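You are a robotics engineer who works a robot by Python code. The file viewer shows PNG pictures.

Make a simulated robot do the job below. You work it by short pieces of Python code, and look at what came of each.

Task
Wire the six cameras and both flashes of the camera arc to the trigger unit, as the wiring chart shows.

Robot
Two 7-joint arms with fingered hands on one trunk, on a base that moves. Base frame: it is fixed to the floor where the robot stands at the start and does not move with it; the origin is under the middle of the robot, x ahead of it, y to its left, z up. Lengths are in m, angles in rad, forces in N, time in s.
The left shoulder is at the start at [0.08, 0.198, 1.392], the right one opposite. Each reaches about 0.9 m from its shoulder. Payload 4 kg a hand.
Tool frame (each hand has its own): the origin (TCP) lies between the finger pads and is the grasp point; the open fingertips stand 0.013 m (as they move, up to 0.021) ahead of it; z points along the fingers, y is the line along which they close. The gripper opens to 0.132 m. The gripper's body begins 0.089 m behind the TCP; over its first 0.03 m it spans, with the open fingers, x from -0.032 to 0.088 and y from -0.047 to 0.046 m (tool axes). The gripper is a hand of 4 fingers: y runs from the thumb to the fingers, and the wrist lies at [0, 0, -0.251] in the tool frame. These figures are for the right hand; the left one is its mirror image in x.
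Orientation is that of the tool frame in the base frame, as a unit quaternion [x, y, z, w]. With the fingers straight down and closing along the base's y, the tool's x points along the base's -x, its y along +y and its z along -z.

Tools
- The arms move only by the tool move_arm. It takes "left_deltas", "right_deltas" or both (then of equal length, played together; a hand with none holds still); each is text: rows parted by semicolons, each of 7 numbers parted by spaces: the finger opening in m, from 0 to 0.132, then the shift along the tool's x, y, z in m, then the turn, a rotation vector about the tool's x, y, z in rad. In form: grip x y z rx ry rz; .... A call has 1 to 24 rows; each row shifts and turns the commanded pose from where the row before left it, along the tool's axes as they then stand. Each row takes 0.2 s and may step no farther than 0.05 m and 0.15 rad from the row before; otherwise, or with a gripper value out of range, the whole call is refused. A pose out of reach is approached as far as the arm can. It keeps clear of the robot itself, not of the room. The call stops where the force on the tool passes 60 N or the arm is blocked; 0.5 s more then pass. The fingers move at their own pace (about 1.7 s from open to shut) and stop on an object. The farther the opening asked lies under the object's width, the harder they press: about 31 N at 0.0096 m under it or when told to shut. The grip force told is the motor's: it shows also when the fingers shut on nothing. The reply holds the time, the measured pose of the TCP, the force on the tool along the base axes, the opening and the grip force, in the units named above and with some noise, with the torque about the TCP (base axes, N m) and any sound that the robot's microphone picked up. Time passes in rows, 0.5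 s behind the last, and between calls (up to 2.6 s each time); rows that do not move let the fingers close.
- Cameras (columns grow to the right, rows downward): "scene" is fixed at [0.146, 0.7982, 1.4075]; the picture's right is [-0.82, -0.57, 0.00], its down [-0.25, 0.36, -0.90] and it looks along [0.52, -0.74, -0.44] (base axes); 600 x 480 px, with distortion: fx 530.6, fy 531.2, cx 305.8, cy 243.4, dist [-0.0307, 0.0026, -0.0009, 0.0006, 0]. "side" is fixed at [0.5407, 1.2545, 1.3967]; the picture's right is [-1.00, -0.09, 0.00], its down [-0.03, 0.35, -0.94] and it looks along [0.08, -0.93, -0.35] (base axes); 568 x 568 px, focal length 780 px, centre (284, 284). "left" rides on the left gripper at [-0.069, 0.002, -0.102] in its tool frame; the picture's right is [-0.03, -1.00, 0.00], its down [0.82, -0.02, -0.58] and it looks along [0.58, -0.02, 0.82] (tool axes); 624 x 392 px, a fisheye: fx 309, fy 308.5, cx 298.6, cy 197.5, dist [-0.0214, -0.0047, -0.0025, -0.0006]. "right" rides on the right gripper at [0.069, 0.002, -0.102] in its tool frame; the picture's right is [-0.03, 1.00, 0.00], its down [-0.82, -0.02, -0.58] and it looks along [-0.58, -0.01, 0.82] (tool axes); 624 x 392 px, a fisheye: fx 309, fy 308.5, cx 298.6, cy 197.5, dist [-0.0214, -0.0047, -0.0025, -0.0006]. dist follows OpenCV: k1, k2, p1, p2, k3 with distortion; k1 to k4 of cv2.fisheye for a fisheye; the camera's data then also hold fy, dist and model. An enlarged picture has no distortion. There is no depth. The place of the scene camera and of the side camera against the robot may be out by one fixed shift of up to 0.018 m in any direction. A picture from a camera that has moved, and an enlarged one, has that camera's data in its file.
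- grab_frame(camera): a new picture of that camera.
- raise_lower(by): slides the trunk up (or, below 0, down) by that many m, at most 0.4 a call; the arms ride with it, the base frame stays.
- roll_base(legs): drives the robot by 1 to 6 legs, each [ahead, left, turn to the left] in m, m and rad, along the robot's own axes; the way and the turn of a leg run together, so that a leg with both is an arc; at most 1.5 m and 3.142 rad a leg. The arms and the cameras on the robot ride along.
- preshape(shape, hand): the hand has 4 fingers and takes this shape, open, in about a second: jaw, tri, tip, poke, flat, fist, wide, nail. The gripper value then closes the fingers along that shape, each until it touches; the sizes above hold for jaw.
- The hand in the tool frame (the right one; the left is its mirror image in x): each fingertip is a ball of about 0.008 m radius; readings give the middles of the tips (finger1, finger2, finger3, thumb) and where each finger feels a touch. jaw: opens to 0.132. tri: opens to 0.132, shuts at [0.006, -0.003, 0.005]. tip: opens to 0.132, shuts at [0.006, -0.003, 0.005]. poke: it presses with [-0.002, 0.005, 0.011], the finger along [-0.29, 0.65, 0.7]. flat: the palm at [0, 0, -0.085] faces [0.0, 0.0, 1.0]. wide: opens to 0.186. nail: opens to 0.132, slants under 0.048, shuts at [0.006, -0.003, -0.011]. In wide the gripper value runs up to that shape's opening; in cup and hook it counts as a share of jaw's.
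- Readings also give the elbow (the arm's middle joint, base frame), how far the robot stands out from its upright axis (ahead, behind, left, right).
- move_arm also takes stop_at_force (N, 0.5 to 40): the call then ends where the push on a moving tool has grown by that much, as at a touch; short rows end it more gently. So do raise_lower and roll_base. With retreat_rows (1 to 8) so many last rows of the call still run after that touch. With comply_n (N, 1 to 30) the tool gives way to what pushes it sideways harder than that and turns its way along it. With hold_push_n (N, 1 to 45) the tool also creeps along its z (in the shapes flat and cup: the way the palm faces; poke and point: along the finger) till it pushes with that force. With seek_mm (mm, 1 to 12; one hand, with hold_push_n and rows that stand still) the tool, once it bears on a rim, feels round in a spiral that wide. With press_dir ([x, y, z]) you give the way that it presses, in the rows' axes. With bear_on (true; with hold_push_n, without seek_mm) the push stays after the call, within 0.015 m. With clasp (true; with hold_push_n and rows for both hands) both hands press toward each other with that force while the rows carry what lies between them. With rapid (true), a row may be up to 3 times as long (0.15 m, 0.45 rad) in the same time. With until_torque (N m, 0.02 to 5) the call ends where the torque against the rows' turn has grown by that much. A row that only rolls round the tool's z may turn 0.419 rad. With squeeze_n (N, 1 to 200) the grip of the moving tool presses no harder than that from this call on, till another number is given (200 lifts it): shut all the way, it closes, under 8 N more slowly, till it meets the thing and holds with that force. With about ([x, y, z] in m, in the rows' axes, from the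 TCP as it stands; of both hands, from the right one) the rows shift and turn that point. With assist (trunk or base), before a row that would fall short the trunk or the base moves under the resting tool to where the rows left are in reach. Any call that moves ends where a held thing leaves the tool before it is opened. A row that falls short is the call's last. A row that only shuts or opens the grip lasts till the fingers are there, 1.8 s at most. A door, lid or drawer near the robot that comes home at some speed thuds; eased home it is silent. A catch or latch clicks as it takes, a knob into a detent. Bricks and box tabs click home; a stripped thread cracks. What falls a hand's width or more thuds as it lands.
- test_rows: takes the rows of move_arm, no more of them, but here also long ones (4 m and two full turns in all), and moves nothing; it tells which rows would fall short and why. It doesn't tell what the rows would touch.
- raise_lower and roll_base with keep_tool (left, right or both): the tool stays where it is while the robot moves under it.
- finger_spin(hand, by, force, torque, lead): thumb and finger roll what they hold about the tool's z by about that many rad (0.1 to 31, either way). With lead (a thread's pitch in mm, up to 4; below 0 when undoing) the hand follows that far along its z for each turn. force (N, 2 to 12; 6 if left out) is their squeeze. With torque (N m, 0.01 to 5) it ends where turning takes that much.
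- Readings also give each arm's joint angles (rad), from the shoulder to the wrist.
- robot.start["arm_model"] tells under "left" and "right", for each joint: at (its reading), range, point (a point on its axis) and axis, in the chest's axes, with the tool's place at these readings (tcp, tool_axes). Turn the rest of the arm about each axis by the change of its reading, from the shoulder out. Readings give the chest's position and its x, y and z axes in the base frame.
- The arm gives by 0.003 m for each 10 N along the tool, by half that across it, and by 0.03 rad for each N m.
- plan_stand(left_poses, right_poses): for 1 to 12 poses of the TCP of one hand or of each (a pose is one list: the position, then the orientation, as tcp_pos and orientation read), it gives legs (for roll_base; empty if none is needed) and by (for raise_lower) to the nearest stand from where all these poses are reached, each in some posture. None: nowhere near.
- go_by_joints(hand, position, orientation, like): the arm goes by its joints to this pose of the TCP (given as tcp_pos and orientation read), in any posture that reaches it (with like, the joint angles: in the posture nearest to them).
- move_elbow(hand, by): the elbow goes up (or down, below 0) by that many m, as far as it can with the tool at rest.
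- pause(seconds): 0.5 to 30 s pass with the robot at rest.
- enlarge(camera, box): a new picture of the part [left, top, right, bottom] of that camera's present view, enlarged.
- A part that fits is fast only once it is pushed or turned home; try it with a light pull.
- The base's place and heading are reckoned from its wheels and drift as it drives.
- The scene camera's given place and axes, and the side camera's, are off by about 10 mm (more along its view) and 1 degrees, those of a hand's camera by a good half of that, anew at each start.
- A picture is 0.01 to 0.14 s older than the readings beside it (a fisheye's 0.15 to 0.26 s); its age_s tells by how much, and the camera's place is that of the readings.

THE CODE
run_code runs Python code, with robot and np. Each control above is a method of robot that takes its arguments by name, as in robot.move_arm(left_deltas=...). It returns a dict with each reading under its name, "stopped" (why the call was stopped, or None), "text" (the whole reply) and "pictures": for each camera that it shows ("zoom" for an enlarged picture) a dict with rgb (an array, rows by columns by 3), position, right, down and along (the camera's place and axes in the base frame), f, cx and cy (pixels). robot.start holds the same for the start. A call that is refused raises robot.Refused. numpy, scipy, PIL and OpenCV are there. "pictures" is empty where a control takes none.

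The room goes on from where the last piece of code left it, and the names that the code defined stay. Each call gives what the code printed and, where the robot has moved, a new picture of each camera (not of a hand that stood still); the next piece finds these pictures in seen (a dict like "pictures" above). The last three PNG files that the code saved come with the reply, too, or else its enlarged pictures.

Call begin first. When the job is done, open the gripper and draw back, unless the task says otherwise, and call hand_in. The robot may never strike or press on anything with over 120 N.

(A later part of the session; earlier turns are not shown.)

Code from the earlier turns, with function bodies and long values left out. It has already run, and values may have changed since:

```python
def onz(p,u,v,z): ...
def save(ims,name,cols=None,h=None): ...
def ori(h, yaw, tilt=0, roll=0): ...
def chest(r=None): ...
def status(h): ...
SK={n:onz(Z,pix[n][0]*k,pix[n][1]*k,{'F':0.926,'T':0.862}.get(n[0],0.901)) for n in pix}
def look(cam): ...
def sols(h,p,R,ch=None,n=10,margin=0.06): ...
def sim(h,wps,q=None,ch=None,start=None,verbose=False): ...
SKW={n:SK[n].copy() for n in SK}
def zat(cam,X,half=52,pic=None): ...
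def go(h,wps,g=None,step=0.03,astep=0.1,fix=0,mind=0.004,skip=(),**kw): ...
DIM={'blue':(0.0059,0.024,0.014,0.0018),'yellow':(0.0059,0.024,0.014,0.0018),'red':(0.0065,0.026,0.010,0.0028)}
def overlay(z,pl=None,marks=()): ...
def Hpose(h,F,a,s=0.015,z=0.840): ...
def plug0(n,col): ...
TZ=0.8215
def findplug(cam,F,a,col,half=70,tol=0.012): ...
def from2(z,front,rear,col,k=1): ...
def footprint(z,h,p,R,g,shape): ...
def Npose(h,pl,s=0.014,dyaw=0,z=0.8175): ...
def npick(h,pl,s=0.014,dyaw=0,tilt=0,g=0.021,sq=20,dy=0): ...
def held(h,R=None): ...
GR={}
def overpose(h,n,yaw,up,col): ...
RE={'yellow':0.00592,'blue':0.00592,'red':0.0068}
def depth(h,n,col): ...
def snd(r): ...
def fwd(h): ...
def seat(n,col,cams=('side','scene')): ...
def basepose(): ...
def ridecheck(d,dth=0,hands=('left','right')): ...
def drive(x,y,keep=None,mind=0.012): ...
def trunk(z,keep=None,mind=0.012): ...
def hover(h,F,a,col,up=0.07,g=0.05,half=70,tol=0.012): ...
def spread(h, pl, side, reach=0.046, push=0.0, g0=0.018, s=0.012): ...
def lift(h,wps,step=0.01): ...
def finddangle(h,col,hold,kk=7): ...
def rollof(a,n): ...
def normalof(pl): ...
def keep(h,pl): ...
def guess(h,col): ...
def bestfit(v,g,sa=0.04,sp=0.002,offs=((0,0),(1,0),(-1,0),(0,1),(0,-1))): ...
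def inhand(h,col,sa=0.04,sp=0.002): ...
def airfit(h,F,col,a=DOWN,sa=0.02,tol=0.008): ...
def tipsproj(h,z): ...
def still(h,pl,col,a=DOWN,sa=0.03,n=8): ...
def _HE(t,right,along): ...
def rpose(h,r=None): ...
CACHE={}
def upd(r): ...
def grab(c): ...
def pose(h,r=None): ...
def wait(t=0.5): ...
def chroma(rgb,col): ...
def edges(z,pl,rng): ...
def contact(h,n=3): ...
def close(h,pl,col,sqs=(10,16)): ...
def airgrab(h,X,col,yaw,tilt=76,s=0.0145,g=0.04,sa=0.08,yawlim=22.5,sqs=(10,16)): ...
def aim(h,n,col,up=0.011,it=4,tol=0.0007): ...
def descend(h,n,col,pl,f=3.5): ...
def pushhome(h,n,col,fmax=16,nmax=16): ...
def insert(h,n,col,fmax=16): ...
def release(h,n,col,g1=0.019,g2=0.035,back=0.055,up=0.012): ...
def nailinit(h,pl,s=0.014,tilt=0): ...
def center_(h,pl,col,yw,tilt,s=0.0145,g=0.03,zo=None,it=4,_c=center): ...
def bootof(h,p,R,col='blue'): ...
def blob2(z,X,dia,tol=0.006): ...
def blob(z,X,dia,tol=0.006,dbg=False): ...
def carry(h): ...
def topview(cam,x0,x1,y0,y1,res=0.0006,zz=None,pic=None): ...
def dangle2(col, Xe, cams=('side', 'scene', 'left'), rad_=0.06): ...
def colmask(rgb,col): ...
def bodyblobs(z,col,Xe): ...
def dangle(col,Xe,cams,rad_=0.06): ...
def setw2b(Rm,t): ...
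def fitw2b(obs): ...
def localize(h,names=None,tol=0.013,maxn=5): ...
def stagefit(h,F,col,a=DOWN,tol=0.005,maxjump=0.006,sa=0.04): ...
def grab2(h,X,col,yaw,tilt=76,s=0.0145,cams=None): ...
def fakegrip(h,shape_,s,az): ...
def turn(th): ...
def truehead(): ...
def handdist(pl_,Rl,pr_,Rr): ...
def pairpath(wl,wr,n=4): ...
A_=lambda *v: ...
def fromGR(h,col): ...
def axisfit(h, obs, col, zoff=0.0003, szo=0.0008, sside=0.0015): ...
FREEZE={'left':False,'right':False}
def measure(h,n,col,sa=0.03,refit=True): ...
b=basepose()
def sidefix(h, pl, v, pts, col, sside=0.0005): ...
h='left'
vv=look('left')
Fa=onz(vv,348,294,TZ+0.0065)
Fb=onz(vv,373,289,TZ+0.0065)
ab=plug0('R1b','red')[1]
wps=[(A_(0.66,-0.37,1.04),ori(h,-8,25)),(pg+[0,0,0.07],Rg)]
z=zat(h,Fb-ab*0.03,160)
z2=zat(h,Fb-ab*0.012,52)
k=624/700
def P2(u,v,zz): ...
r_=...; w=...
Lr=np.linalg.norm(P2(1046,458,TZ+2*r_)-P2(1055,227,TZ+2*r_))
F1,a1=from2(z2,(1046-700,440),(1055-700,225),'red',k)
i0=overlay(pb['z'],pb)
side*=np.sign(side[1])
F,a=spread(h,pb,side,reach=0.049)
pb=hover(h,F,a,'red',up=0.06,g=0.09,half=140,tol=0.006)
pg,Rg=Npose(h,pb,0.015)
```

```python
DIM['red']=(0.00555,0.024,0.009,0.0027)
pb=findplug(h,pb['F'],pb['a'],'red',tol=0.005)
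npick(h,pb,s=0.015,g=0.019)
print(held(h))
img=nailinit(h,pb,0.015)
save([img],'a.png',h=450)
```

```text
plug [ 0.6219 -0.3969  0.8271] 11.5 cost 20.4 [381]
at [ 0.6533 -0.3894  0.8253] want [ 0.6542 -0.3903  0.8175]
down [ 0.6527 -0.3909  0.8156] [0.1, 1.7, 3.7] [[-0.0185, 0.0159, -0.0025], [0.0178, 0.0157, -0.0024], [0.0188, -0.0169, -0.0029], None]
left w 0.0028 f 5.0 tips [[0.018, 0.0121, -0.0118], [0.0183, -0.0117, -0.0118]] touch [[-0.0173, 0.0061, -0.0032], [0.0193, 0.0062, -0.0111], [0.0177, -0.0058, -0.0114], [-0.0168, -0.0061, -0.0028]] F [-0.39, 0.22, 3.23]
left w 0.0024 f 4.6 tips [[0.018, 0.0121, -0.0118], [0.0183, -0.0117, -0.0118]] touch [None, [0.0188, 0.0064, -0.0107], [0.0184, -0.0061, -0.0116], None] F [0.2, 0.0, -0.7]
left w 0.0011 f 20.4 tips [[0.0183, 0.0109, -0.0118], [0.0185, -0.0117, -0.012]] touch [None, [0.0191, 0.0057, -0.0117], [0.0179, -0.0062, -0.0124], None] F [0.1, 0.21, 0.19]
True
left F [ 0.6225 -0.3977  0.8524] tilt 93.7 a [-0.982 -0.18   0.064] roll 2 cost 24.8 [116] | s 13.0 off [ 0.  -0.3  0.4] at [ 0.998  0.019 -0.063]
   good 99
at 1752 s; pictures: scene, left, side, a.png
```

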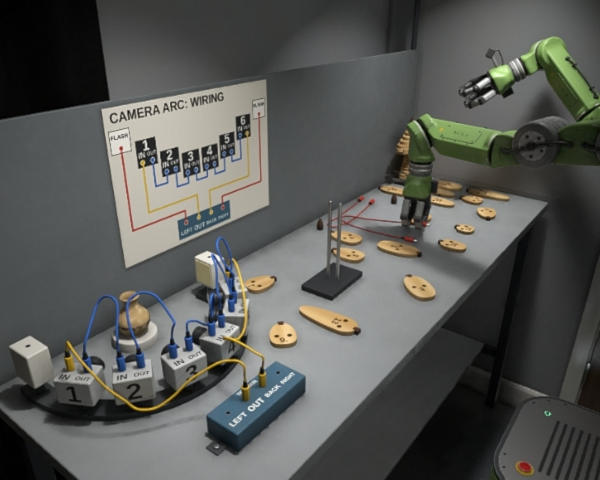

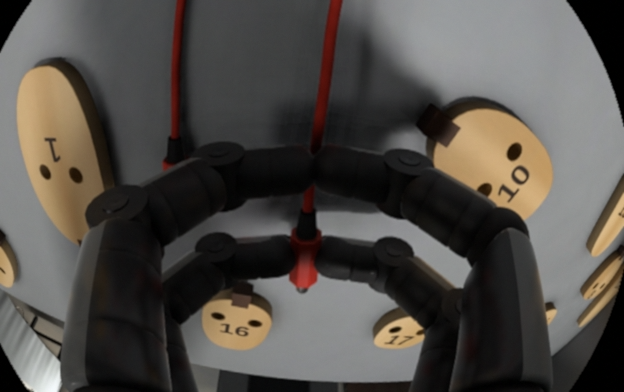

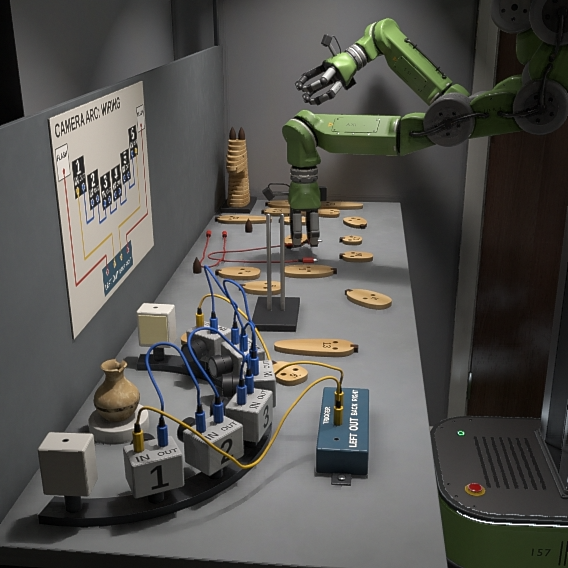

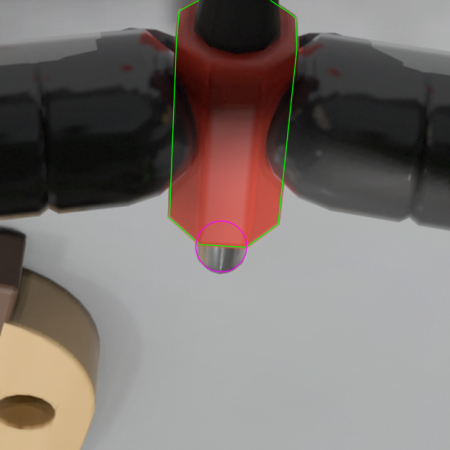

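```python
vv=look('right'); print('wall foot',onz(vv,300,125,TZ), 'R2a',onz(vv,262,120,TZ+0.0055),'R2b',onz(vv,250,138,TZ+0.0055),'cone',onz(vv,144,96,TZ))
wps=[(A_(0.68,-0.385,0.92),ori(h,8,8)),(A_(0.745,-0.375,1.0),ori(h,0,28)),(A_(0.80,-0.36,1.075),ori(h,-8,45))]
print(sim(h,wps+[(A_(0.81,-0.35,1.2),ori(h,-12,55)),(A_(0.80,-0.35,1.33),ori(h,-15,62))],verbose=True)[:2])
lift(h,wps,step=0.01)
Xc=A_(0.83,-0.37,0.85)
save([zat('right',Xc,80),zat('side',Xc,60),zat('scene',Xc,50)],'a.png',h=600)
```

```text
wall foot [ 0.9158 -0.5724  0.8215] R2a [ 0.8956 -0.5123  0.827 ] R2b [ 0.8558 -0.5124  0.827 ] cone [ 0.8649 -0.2472  0.8215]
   0.0 [-0.26  0.06  1.17  0.52  0.61 -1.99  2.58]
   0.0 [-0.23  0.01  1.17  0.78  0.46 -1.79  2.31]
   0.0 [-0.15  0.03  1.12  0.94  0.47 -1.55  2.  ]
   0.0 [-0.09  0.12  1.19  1.01  0.62 -1.64  1.95]
   0.0 [-0.06  0.3   1.26  0.99  0.77 -1.8   2.  ]
(np.float64(0.0), np.float64(0.08))
left w 0.0001 f 20.2 tips [[0.0183, 0.0109, -0.0118], [0.0185, -0.0117, -0.012]] touch [None, [0.0186, 0.0062, -0.012], [0.0186, -0.006, -0.0124], None] F [0.8, 0.2, 0.6]
at 1759 s; pictures: scene, left, side, a.png
```

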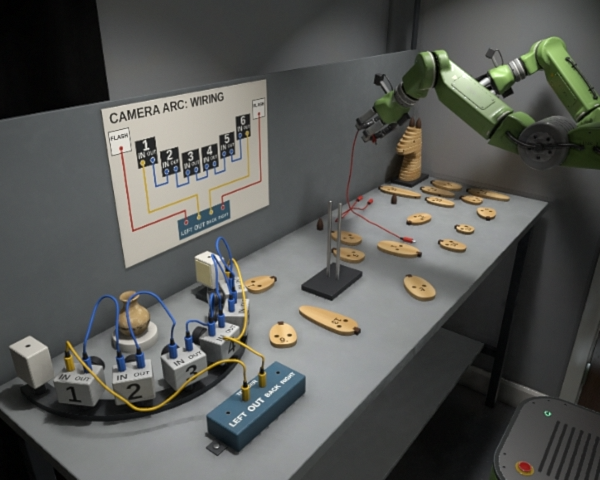

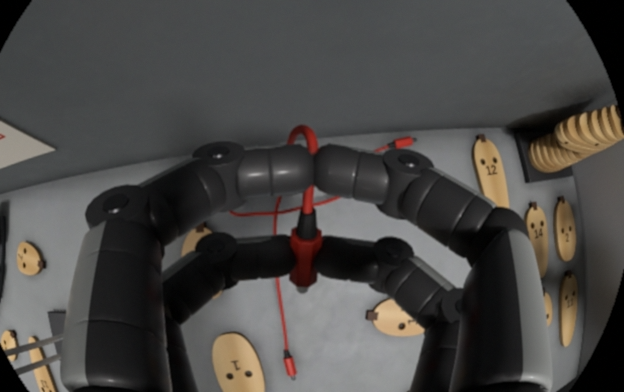

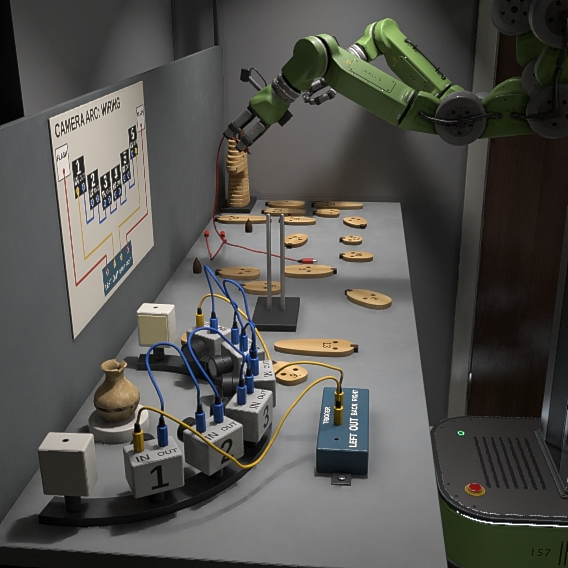

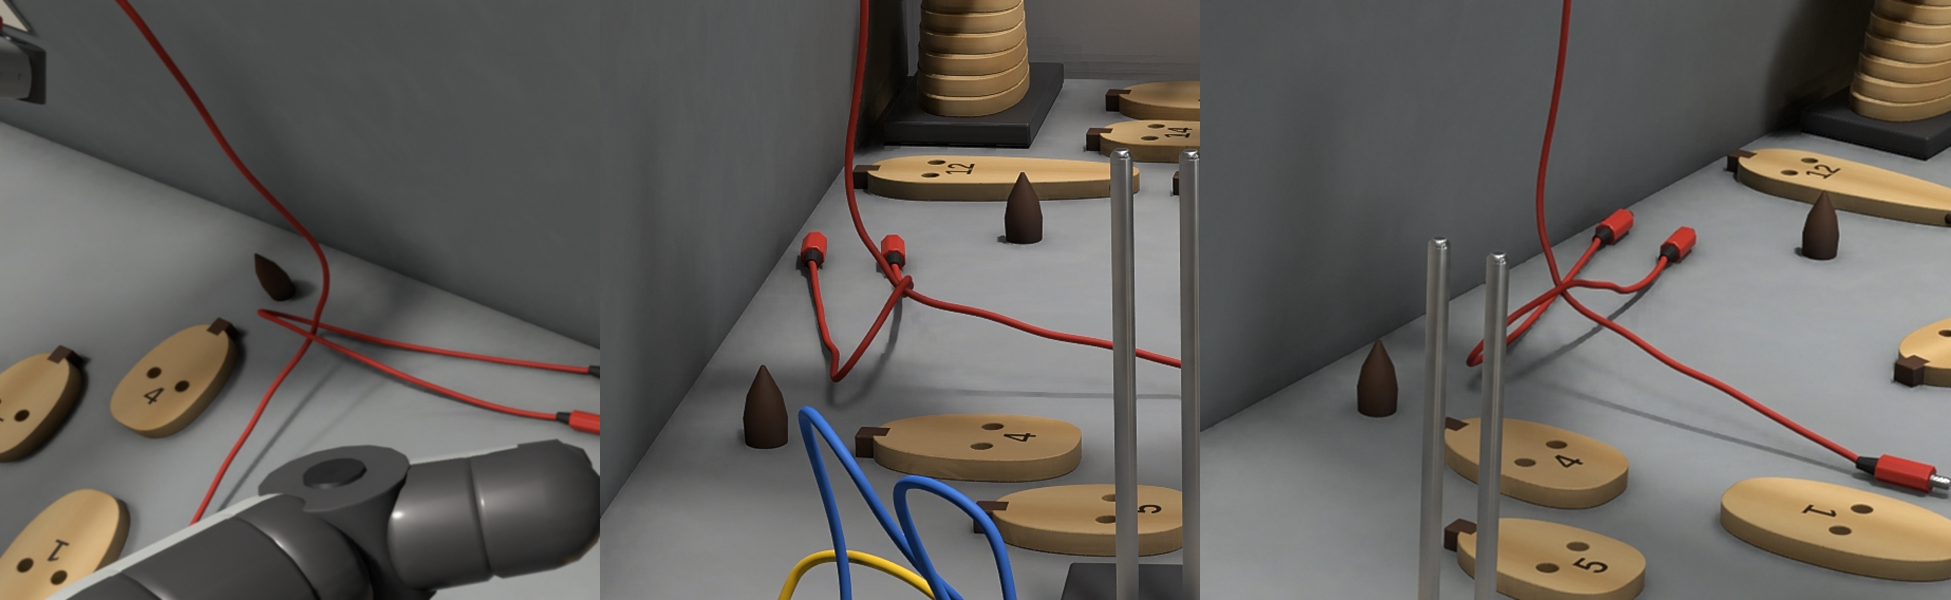

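```python
ims=[]
for wp in [(A_(0.81,-0.365,1.12),ori(h,-10,50)),(A_(0.815,-0.37,1.165),ori(h,-10,53))]:
    lift(h,[wp],step=0.006); wait(0.5)
    ims+=[zat('side',Xc+[0,0,0.03],70),zat('scene',Xc+[0,0,0.03],55)]
save(ims,'a.png',cols=2,h=520)
```

```text
left w 0.0001 f 19.6 tips [[0.0183, 0.0109, -0.0118], [0.0185, -0.0117, -0.012]] touch [None, [0.0181, 0.0066, -0.0125], [0.0174, -0.006, -0.0127], None] F [0.0, 0.4, -0.3]
left w 0.0001 f 20.2 tips [[0.0183, 0.0109, -0.0118], [0.0185, -0.0117, -0.012]] touch [None, [0.0178, 0.0061, -0.0122], [0.0183, -0.0058, -0.0117], None] F [-0.4, 0.3, -0.8]
at 1765 s; pictures: scene, left, side, a.png
```

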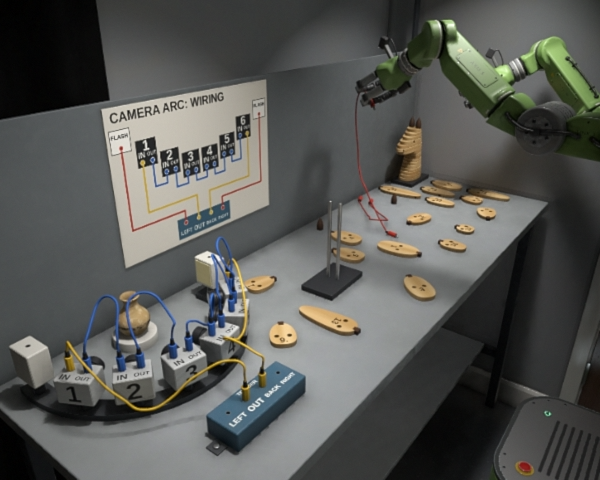

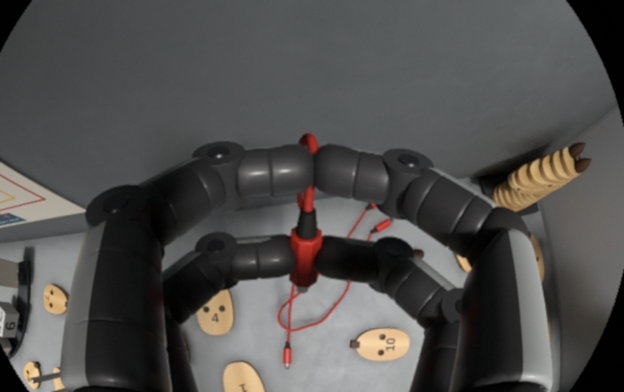

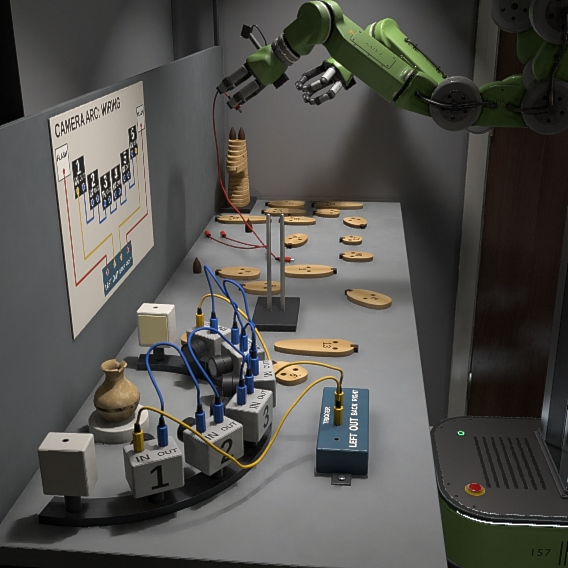

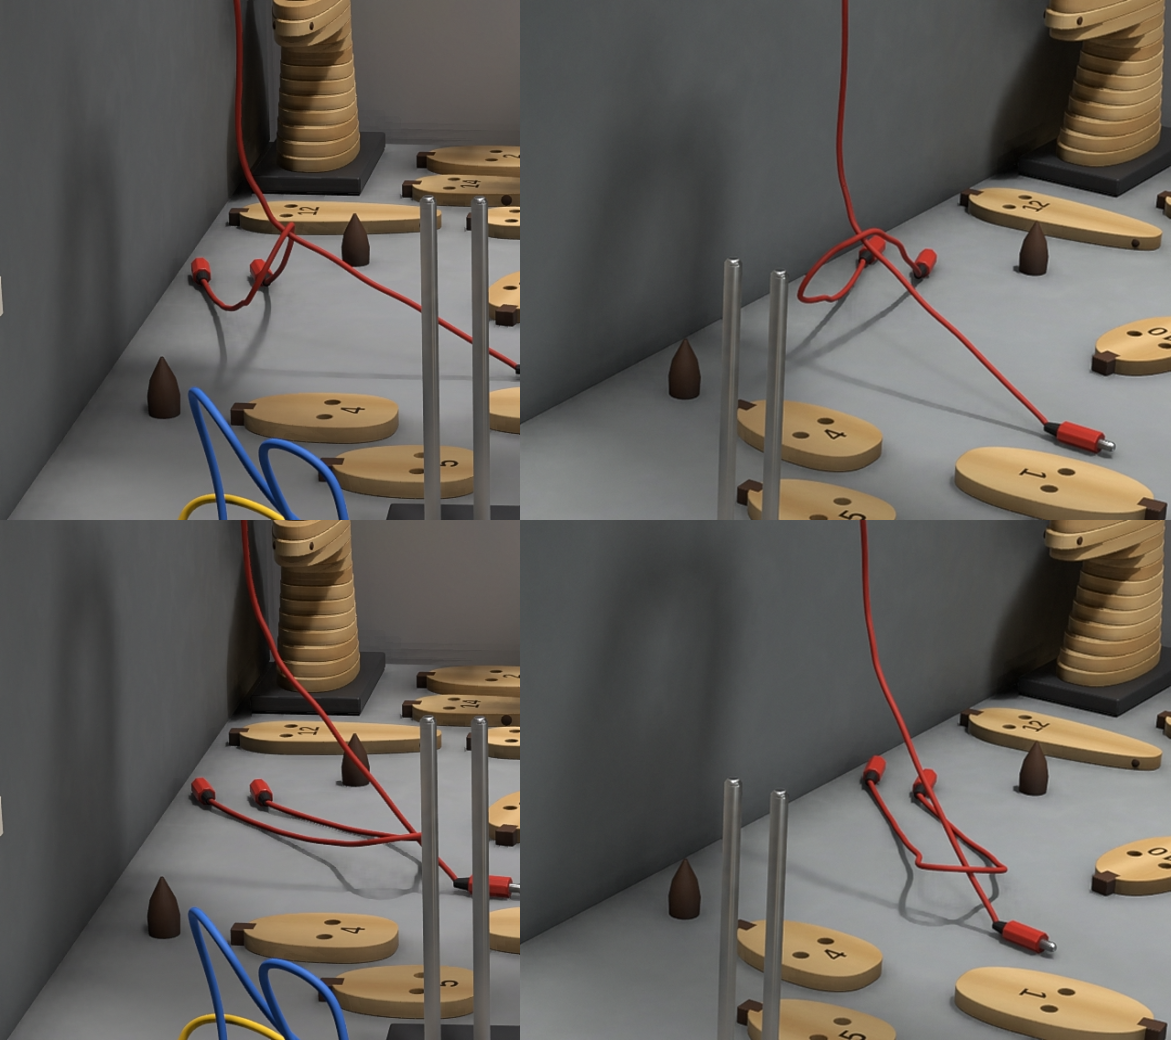

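```python
import inspect
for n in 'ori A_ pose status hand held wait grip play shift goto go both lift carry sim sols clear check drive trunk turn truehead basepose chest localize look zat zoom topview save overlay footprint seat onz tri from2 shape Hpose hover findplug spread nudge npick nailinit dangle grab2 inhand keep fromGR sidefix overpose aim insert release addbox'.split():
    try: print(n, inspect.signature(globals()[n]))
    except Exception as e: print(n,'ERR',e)
print(status())
a=zat('side',A_(0.76,-0.38,0.95),0.25); b=zat('scene',A_(0.76,-0.38,0.95),0.25)
save([a,b],'a.png',2,700)
```

```text
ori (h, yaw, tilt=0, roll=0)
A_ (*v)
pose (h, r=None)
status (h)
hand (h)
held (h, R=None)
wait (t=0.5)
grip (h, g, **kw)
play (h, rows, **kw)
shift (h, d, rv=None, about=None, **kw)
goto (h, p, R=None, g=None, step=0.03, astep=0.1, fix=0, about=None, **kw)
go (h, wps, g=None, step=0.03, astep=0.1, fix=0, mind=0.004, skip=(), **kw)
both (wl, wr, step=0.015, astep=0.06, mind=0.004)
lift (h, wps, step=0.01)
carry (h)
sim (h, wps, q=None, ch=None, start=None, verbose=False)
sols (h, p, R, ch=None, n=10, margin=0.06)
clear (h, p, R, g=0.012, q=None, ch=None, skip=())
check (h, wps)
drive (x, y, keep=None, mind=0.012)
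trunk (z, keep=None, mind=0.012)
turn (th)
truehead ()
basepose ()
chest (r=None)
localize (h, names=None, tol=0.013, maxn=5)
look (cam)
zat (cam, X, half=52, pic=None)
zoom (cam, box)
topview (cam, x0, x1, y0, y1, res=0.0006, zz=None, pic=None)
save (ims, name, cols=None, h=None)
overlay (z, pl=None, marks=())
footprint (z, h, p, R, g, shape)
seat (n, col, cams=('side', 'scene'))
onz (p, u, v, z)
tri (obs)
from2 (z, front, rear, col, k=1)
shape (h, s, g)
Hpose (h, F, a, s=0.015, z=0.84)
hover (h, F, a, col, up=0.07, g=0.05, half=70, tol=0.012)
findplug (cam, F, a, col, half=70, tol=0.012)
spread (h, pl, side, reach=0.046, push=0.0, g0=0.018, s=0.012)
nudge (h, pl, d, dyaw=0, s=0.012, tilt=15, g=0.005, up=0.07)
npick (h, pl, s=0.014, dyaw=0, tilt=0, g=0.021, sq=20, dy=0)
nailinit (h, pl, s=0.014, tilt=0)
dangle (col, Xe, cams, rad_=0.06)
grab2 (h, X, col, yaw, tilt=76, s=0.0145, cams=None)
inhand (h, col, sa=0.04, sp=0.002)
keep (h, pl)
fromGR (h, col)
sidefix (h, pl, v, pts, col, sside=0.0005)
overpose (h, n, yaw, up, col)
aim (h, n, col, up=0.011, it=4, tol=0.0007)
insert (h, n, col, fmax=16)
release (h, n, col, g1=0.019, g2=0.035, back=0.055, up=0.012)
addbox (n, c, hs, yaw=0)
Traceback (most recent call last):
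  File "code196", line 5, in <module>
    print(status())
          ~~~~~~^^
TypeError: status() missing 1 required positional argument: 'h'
at 1765 s; pictures: none, as the robot has not moved
```

```python
print(status('left')); print(status('right')); print(basepose(), chest())
a=look('side'); b=look('scene'); c=look('left')
print(type(a))
save([a,b,c],'a.png',3,600)
a=zat('side',A_(0.76,-0.38,0.97),70); b=zat('scene',A_(0.76,-0.38,0.97),90)
save([a,b],'b.png',2,800)
```

```text
left p [0.8137, -0.3705, 1.1641] q [-0.152, 0.042, 1.307, 0.843, 0.485, -1.513, 1.965] F [0.1, -0.2, -0.4] w 0.0001 20.0 elbow [0.3465, -0.306, 1.1718] chest [0.0997, -0.4854, 1.3385]
None
right p [0.681, -0.6843, 1.1303] q [0.354, -0.49, 1.267, 1.491, 1.189, -1.742, 1.531] F [0.3, 0.6, -0.3] w 0.0209 0.1 elbow [0.2462, -0.6975, 1.0984] chest [0.0997, -0.4854, 1.3385]
None
[ 0.0951 -0.4829  0.035 ] (array([ 0.0997, -0.4854,  1.3385]), array([[ 0.9994, -0.0349,  0.0021],
       [ 0.0349,  0.9994, -0.0003],
       [-0.0021,  0.0004,  1.    ]]))
<class 'dict'>
at 1765 s; pictures: b.png
```

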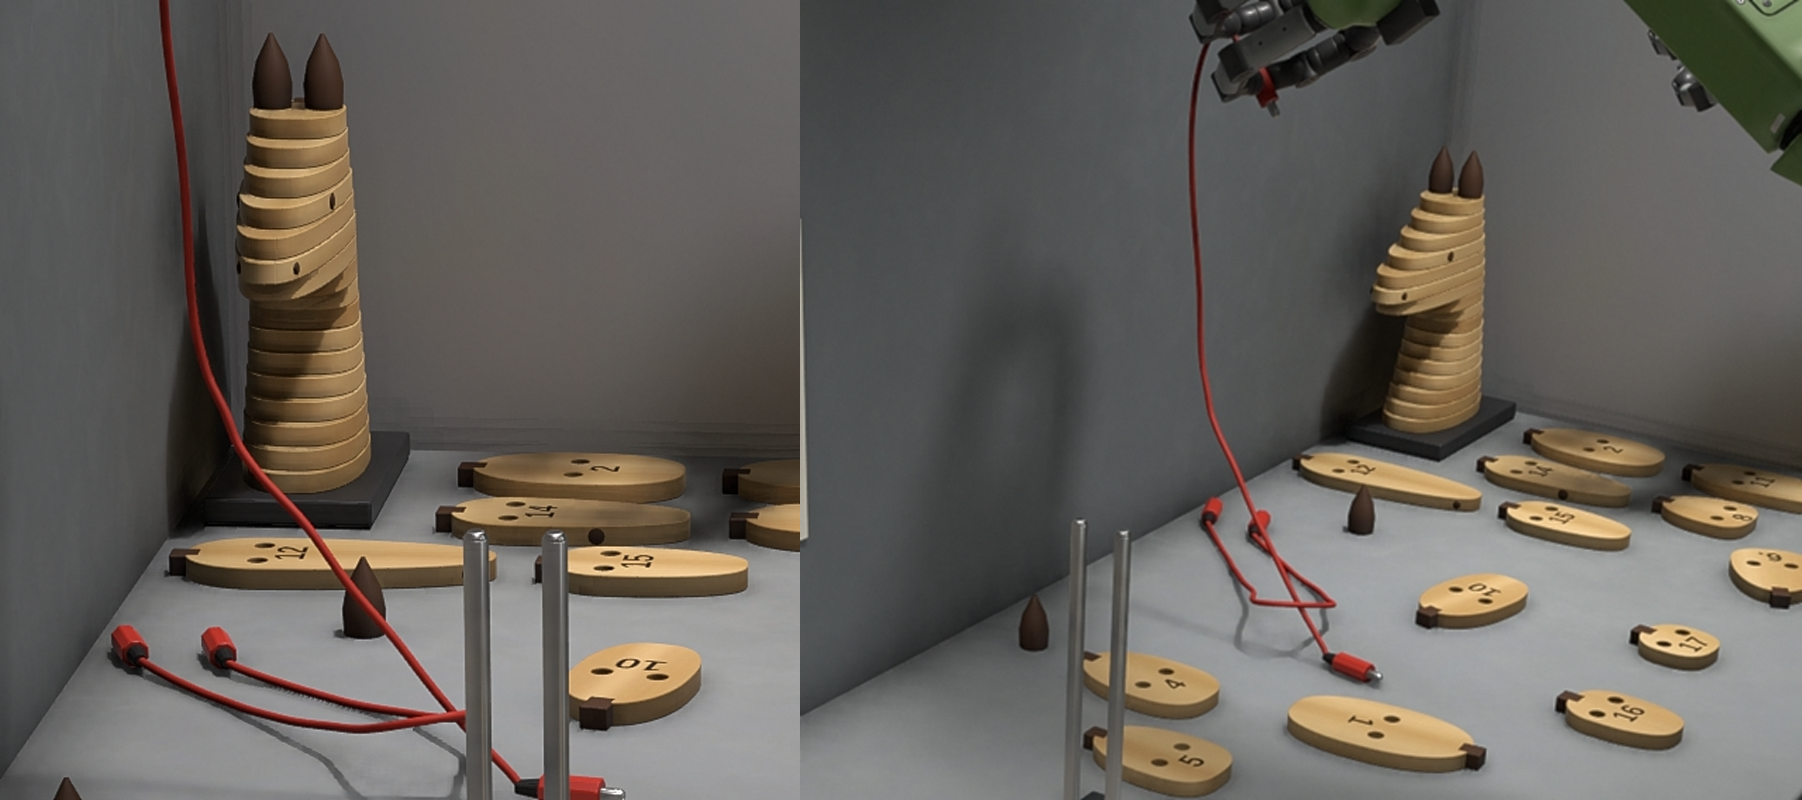

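```python
wps=[(A_(0.81,-0.375,1.215),ori('left',-10,57))]
print(sim('left',wps))
r=lift('left',wps,step=0.008)
status('left')
a=zat('side',A_(0.76,-0.38,0.93),60); b=zat('scene',A_(0.76,-0.38,0.93),70)
save([a,b],'b.png',2,700)
```

```text
(np.float64(0.0), np.float64(0.05), [array([-0.1604,  0.0859,  1.2847,  0.9388,  0.5046, -1.5676,  1.9956])])
left w 0.0001 f 20.0 tips [[0.0183, 0.0109, -0.0118], [0.0185, -0.0117, -0.012]] touch [None, [0.0188, 0.006, -0.0115], [0.0184, -0.0052, -0.0121], None] F [-0.3, 0.3, -0.6]
left p [0.808, -0.3739, 1.2167] q [-0.155, 0.037, 1.375, 0.881, 0.499, -1.539, 1.977] F [-0.3, 0.3, -0.6] w 0.0001 20.0 elbow [0.3446, -0.3067, 1.1831] chest [0.0997, -0.4855, 1.3385]
at 1766 s; pictures: scene, left, side, b.png
```

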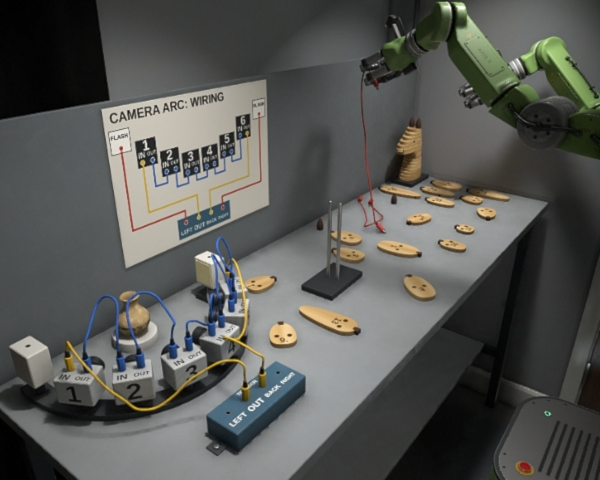

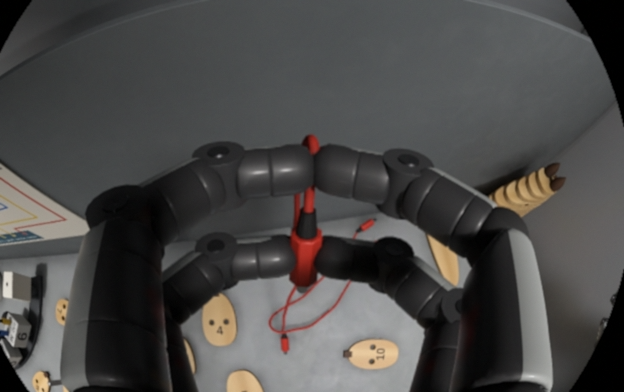

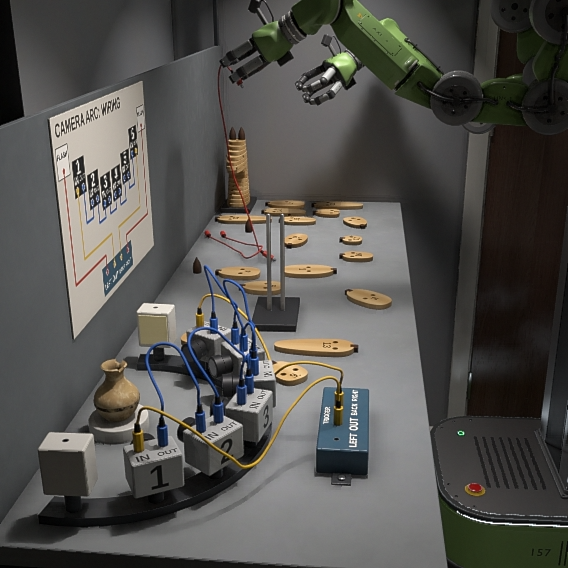

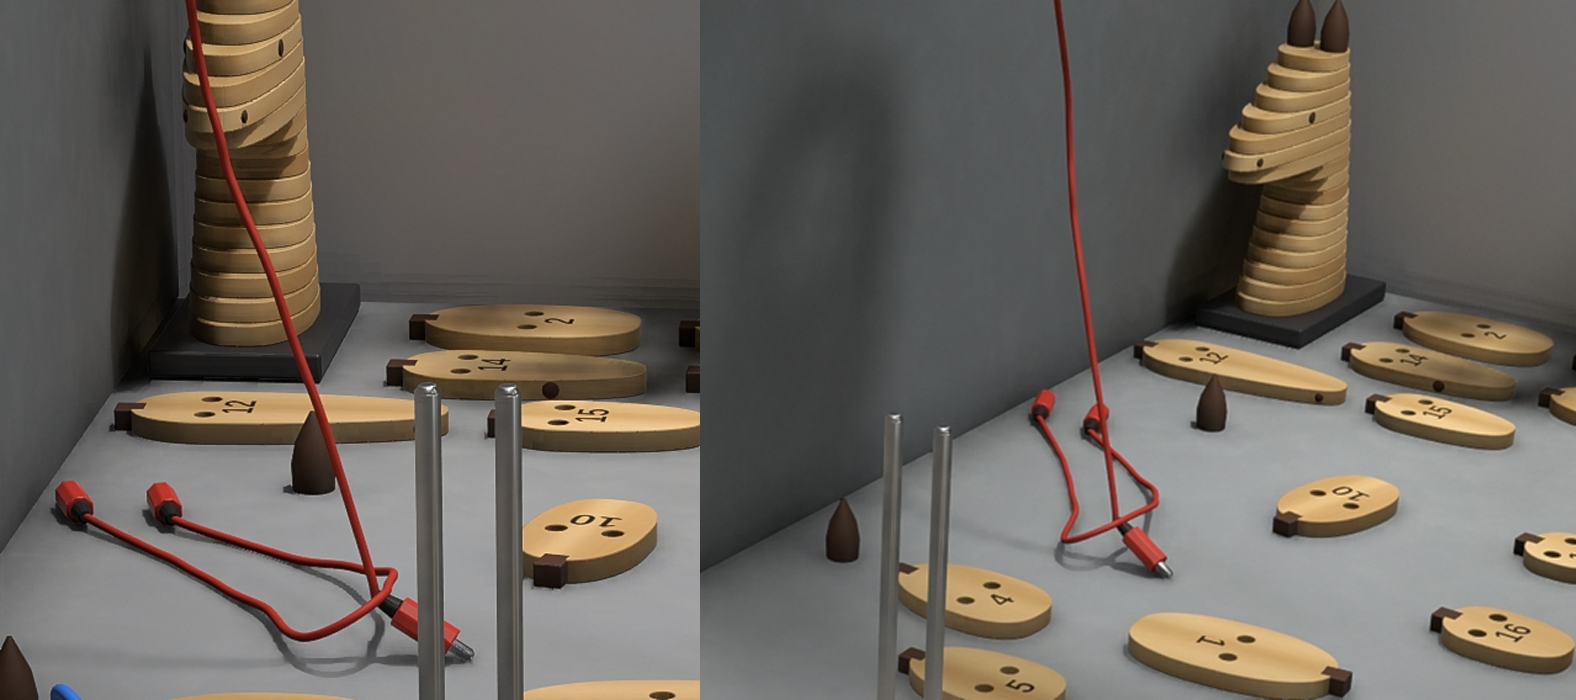

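```python
wps=[(A_(0.805,-0.378,1.25),ori('left',-10,61))]
print(sim('left',wps))
r=lift('left',wps,step=0.007)
status('left')
a=zat('side',A_(0.76,-0.38,0.90),50); b=zat('scene',A_(0.76,-0.38,0.90),55)
save([a,b],'b.png',2,700)
```

```text
(np.float64(0.0), np.float64(0.06), [array([-0.1677,  0.0815,  1.3085,  0.9879,  0.4991, -1.5656,  2.0023])])
left w 0.0001 f 19.9 tips [[0.0182, 0.0101, -0.0121], [0.0185, -0.0117, -0.012]] touch [None, [0.0192, 0.0059, -0.0124], [0.018, -0.0056, -0.012], None] F [0.0, 0.1, -0.7]
left p [0.8056, -0.3781, 1.251] q [-0.164, 0.037, 1.405, 0.909, 0.49, -1.525, 1.984] F [0.0, 0.1, -0.7] w 0.0001 19.9 elbow [0.3455, -0.3077, 1.1842] chest [0.0995, -0.4854, 1.3385]
at 1768 s; pictures: scene, left, side, b.png
```

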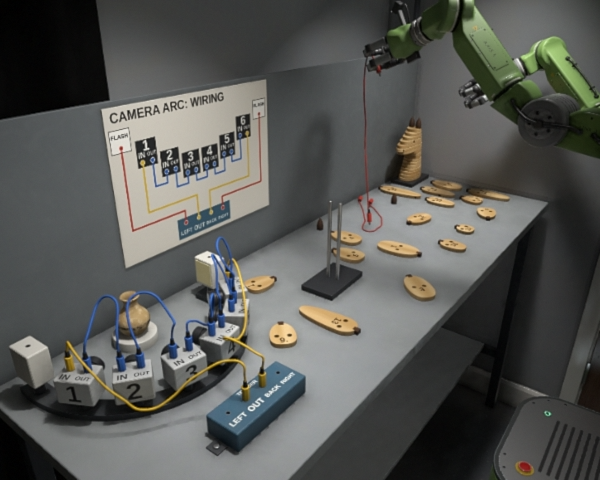

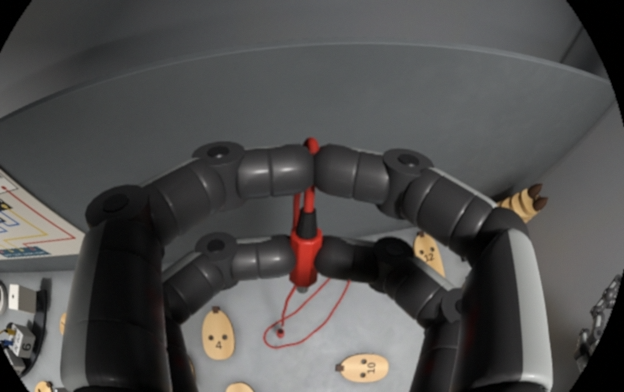

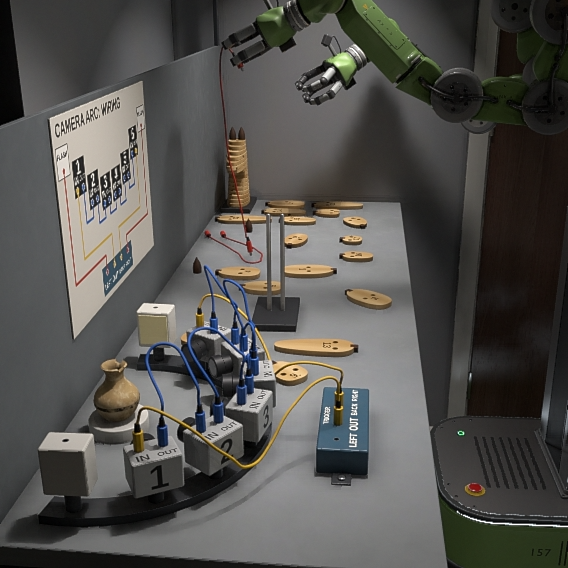

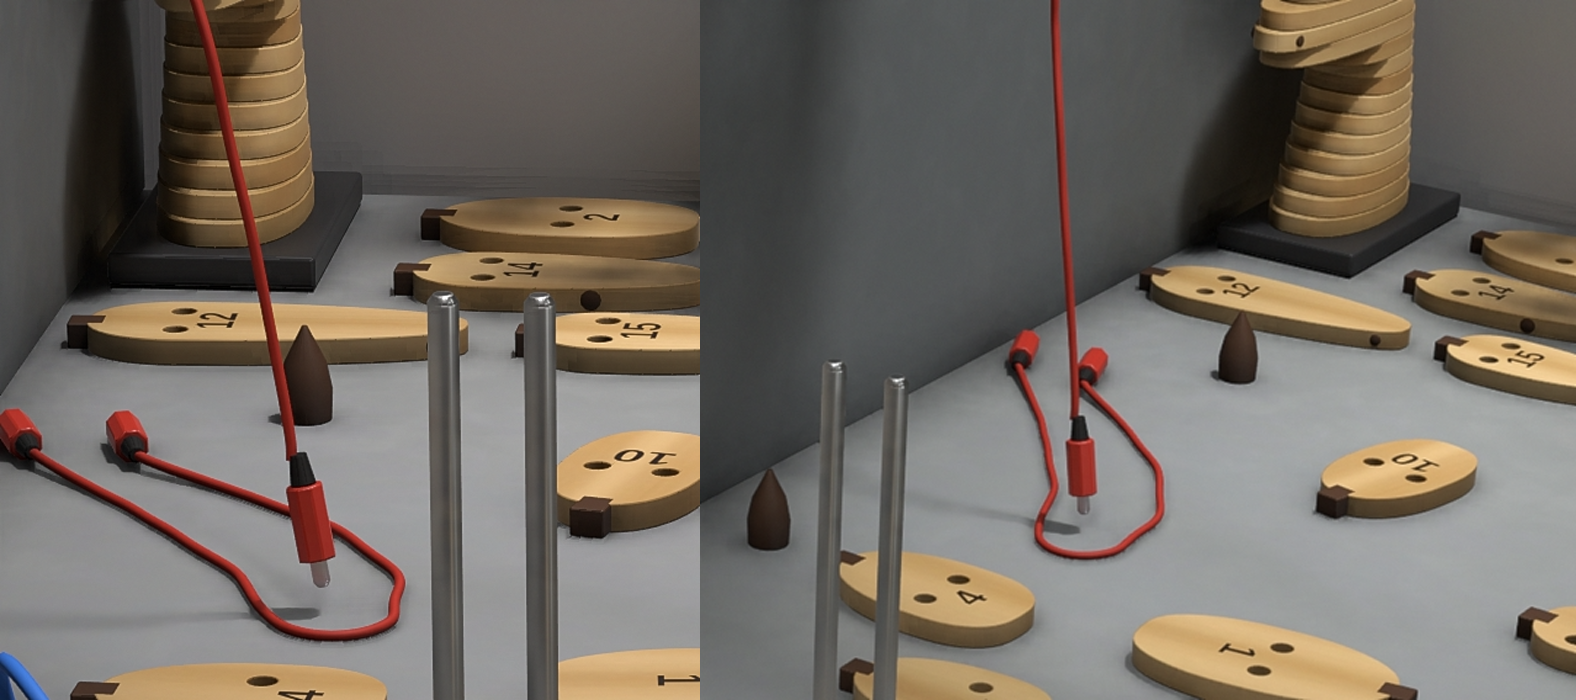

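```python
wps=[(A_(0.79,-0.378,1.30),ori('left',-12,66)),(A_(0.715,-0.37,1.37),ori('left',-24,76))]
print(sim('left',wps))
r=lift('left',wps,step=0.012)
status('left')
a=zat('side',A_(0.72,-0.37,1.1),150); 
pl=inhand('left','red'); print(pl if not isinstance(pl,tuple) else [type(x) for x in pl])
save([a],'b.png',1,700)
```

```text
(np.float64(0.0), np.float64(0.11), [array([-0.1518,  0.0725,  1.3549,  1.0567,  0.5593, -1.5928,  1.985 ]), array([ 0.0053, -0.0224,  1.352 ,  1.4011,  0.9823, -1.738 ,  1.9252])])
left w 0.0001 f 20.5 tips [[0.0182, 0.0101, -0.0121], [0.0185, -0.0117, -0.012]] touch [None, [0.0189, 0.0059, -0.011], [0.0186, -0.0056, -0.0124], None] F [-0.9, -0.5, 0.4]
left p [0.7137, -0.3691, 1.3723] q [0.014, -0.103, 1.557, 1.236, 0.972, -1.682, 1.874] F [-0.9, -0.5, 0.4] w 0.0001 20.5 elbow [0.3222, -0.2779, 1.1759] chest [0.0994, -0.4839, 1.3251]
left F [ 0.6978 -0.3612  1.3435] tilt 16.8 a [-0.255  0.136 -0.957] roll 26 cost 31.8 [107] | s 13.0 off [ 0.1 -0.4  1.2] at [ 0.998  0.017 -0.053]
   good 78
{'F': array([ 0.6978, -0.3612,  1.3435]), 'a': array([-0.255 ,  0.1362, -0.9573]), 'roll': np.float64(-0.3240134201450548), 'col': 'red', 'tip': array([ 0.6956, -0.3599,  1.3349]), 'cost': np.float64(31.754174675127857), 'n': [107], 'good': 78, 'z': {'position': array([ 0.6464, -0.3345,  1.4593]), 'right': array([-0.3948, -0.9186,  0.0181]), 'down': array([-0.6968,  0.2866, -0.6576]), 'along': array([ 0.5988, -0.2722, -0.7532]), 'f': 1668.7, 'cx': 285.4, 'cy': -154.5, 'age_s': 0.188, 'rgb': array([[[ 76,  78,  79],
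        [ 76,  78,  78],
        [ 76,  80,  79],
        ...,
        [ 77,  79,  79],
        [ 76,  79,  78],
        [ 77,  80,  80]],

       [[ 76,  78,  78],
        [ 74,  77,  77],
        [ 74,  78,  77],
        ...,
        [ 77,  78,  79],
        [ 76,  78,  79],
        [ 76,  79,  79]],

       [[ 76,  79,  78],
        [ 75,  78,  78],
        [ 74,  77,  77],
        ...,
        [ 76,  78,  78],
        [ 76,  78,  79],
        [ 76,  78,  79]],

       ...,

       [[131, 130, 133],
        [131, 131, 134],
        [131, 131, 134],
        ...,
        [153, 155, 155],
        [153, 154, 154],
        [153, 155, 154]],

       [[131, 130, 133],
        [131, 131, 133],
        [130, 130, 133],
        ...,
        [153, 155, 155],
        [154, 156, 155],
        [152, 154, 154]],

       [[131, 130, 133],
        [131, 131, 133],
        [131, 132, 134],
        ...,
        [153, 155, 154],
        [154, 156, 156],
        [152, 154, 155]]], shape=(624, 624, 3), dtype=uint8), 'cam': 'left', 'sc': array([[-0.0686, -0.0748, -0.0914, ..., -0.0536, -0.0668, -0.0735],
       [-0.0693, -0.0787, -0.0907, ..., -0.0554, -0.0708, -0.077 ],
       [-0.0747, -0.0797, -0.0849, ..., -0.0619, -0.0752, -0.0798],
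       ...,
       [-0.04  , -0.0442, -0.0498, ..., -0.0218, -0.0241, -0.0256],
       [-0.036 , -0.0399, -0.0494, ..., -0.0243, -0.0267, -0.0273],
       [-0.0344, -0.0381, -0.0485, ..., -0.0252, -0.0282, -0.0286]], shape=(624, 624), dtype=float32), 'ch': array([[-2.3733, -2.6229, -3.097 , ..., -1.8994, -2.447 , -2.7658],
       [-2.4731, -2.7984, -3.1527, ..., -1.8195, -2.4116, -2.7104],
       [-2.6526, -2.8889, -3.0488, ..., -2.0586, -2.47  , -2.5937],
       ...,
       [-0.9964, -1.3428, -1.6029, ..., -1.3886, -1.4117, -1.4598],
       [-0.7758, -1.0997, -1.6246, ..., -1.5317, -1.6726, -1.7895],
       [-0.7343, -1.0759, -1.712 , ..., -1.5353, -1.856 , -2.0589]], shape=(624, 624), dtype=float32)}, 'Ft': array([ 0.031 , -0.0009, -0.0105]), 'at': array([ 0.9984,  0.0171, -0.0535]), 's': np.float64(0.012977523598962584), 'off': array([ 0.0001, -0.0004,  0.0012])}
at 1775 s; pictures: scene, left, side, b.png
```

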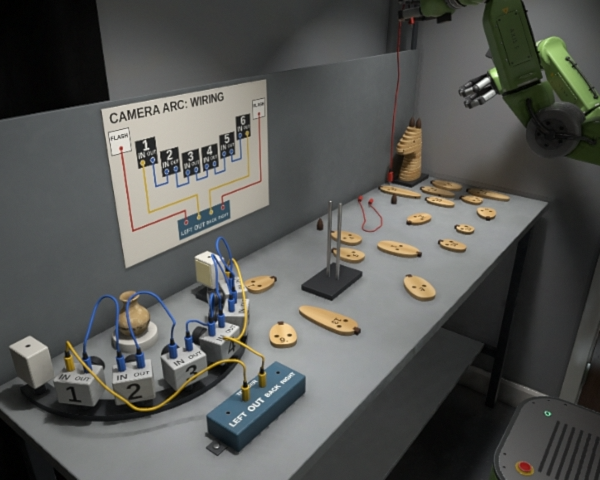

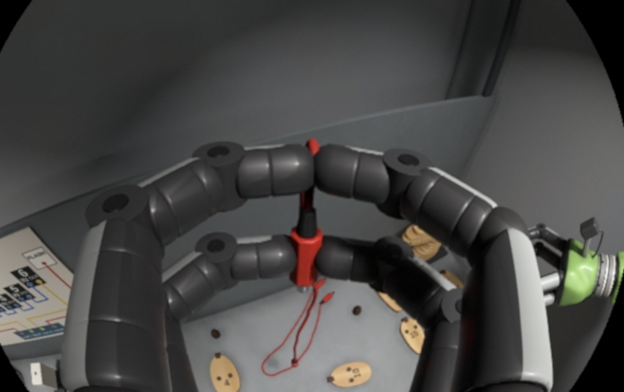

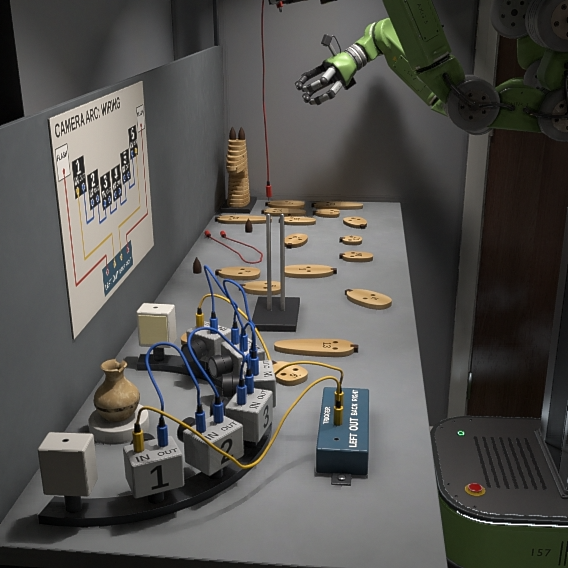

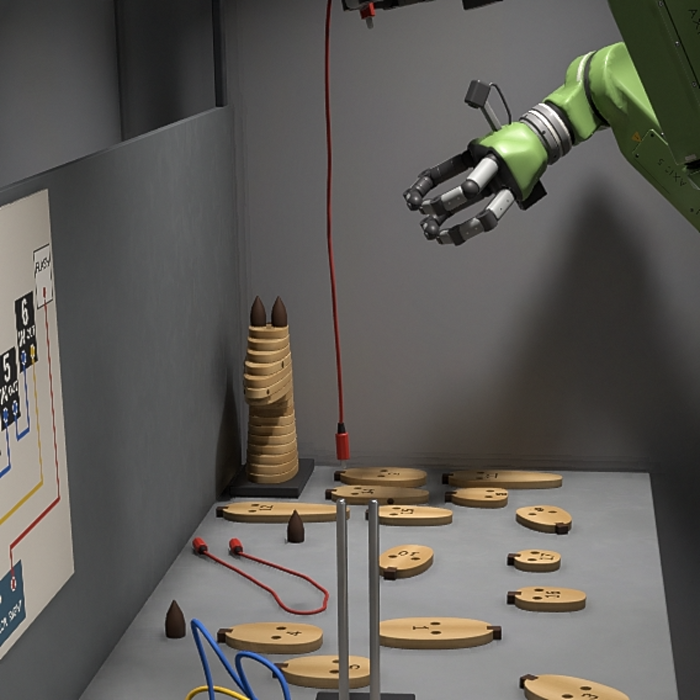

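```python
print({k:np.round(SK[k],4) for k in ['FL','FR','TL','TR']}); print({k:np.round(SKW[k],4) for k in ['FL','FR','TL','TR','1I','1O','6O','6I']})
print(GR['left'] if 'GR' in globals() else None, FREEZE)
def CH(x,y,z): return (A_(x+0.004,y,z),np.eye(3))
for yaw in [-35,-45,-55,-65]:
  p,R=overpose('left','FL',yaw,0.013,'red')[:2]
  for (bx,by,cz) in [(0.10,0.44,1.22),(0.10,0.44,1.28),(0.10,0.44,1.33),(0.12,0.45,1.25),(0.12,0.45,1.30)]:
    ch=CH(bx,by,cz)
    s=sols('left',p,R,ch=ch)
    out=None
    if len(s):
        q=s[0] if not isinstance(s[0],tuple) else s[0][-1]
        out=s[0]
    print(yaw,(bx,by,cz),np.round(p,3),len(s),out)
```

```text
{'FL': array([0.8352, 0.5493, 0.9213]), 'FR': array([0.836 , 0.1702, 0.9211]), 'TL': array([0.545 , 0.4154, 0.8577]), 'TR': array([0.5454, 0.3013, 0.8575])}
{'FL': array([0.8431, 0.5175, 0.9213]), 'FR': array([0.8321, 0.1385, 0.9211]), 'TL': array([0.5488, 0.3926, 0.8577]), 'TR': array([0.5457, 0.2786, 0.8575]), '1I': array([0.7687, 0.4968, 0.8992]), '1O': array([0.744 , 0.4835, 0.8994]), '6O': array([0.7592, 0.1629, 0.8992]), '6I': array([0.7354, 0.1775, 0.8991])}
(array([ 0.031 , -0.0008, -0.0114]), array([ 0.9978,  0.0189, -0.0634])) {'left': False, 'right': False}
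-35 (0.1, 0.44, 1.22) [0.844 0.545 0.975] 2 [ 0.1092 -0.0422  1.0449  0.5741  1.876  -0.8384  0.178 ]
-35 (0.1, 0.44, 1.28) [0.844 0.545 0.975] 2 [ 0.1094  0.0797  0.7123  0.6922  1.9836 -0.8536  0.0443]
-35 (0.1, 0.44, 1.33) [0.844 0.545 0.975] 2 [ 0.1095  0.2342  0.3893  0.756   2.1023 -0.8839 -0.0966]
-35 (0.12, 0.45, 1.25) [0.844 0.545 0.975] 2 [ 0.0916 -0.1061  0.9823  0.6645  1.9152 -0.8222  0.1158]
-35 (0.12, 0.45, 1.3) [0.844 0.545 0.975] 2 [ 0.0918  0.018   0.6809  0.7639  2.0085 -0.8384  0.0031]
-45 (0.1, 0.44, 1.22) [0.843 0.544 0.975] 2 [ 0.1683  0.1438  0.8693  0.5527  1.9526 -1.1178  0.2734]
-45 (0.1, 0.44, 1.28) [0.843 0.544 0.975] 2 [ 0.1685  0.2675  0.5522  0.6326  2.0366 -1.1342  0.1411]
-45 (0.1, 0.44, 1.33) [0.843 0.544 0.975] 2 [ 0.1686  0.4306  0.2565  0.6264  2.1386 -1.1684 -0.0115]
-45 (0.12, 0.45, 1.25) [0.843 0.544 0.975] 2 [ 0.1545  0.0715  0.8248  0.6359  1.9737 -1.1049  0.2266]
-45 (0.12, 0.45, 1.3) [0.843 0.544 0.975] 2 [ 0.1547  0.1907  0.5506  0.6918  2.0492 -1.1217  0.1112]
-55 (0.1, 0.44, 1.22) [0.842 0.542 0.975] 2 [ 0.2083  0.3768  0.6535  0.4932  2.0508 -1.3847  0.3359]
-55 (0.1, 0.44, 1.28) [0.842 0.542 0.975] 2 [ 0.2085  0.5283  0.3213  0.5304  2.1172 -1.4058  0.1894]
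-55 (0.1, 0.44, 1.33) [0.842 0.542 0.975] 2 [ 0.2086  0.8397 -0.0892  0.3836  2.2302 -1.465  -0.0466]
-55 (0.12, 0.45, 1.25) [0.842 0.542 0.975] 2 [ 0.1972  0.2927  0.6313  0.5716  2.0599 -1.3742  0.3009]
-55 (0.12, 0.45, 1.3) [0.842 0.542 0.975] 2 [ 0.1974  0.4278  0.3557  0.588   2.1191 -1.3938  0.1742]
-65 (0.1, 0.44, 1.22) [0.84  0.541 0.975] 2 [ 0.231   0.6958  0.3491  0.3797  2.1581 -1.6461  0.3535]
-65 (0.1, 0.44, 1.28) [0.84  0.541 0.975] 0 None
-65 (0.1, 0.44, 1.33) [0.84  0.541 0.975] 0 None
-65 (0.12, 0.45, 1.25) [0.84  0.541 0.975] 2 [ 0.2216  0.5827  0.376   0.4496  2.1588 -1.6361  0.3319]
-65 (0.12, 0.45, 1.3) [0.84  0.541 0.975] 2 [ 0.2218  1.0626 -0.1454  0.1171  2.254  -1.7016 -0.017 ]
at 1775 s; pictures: none, as the robot has not moved
```

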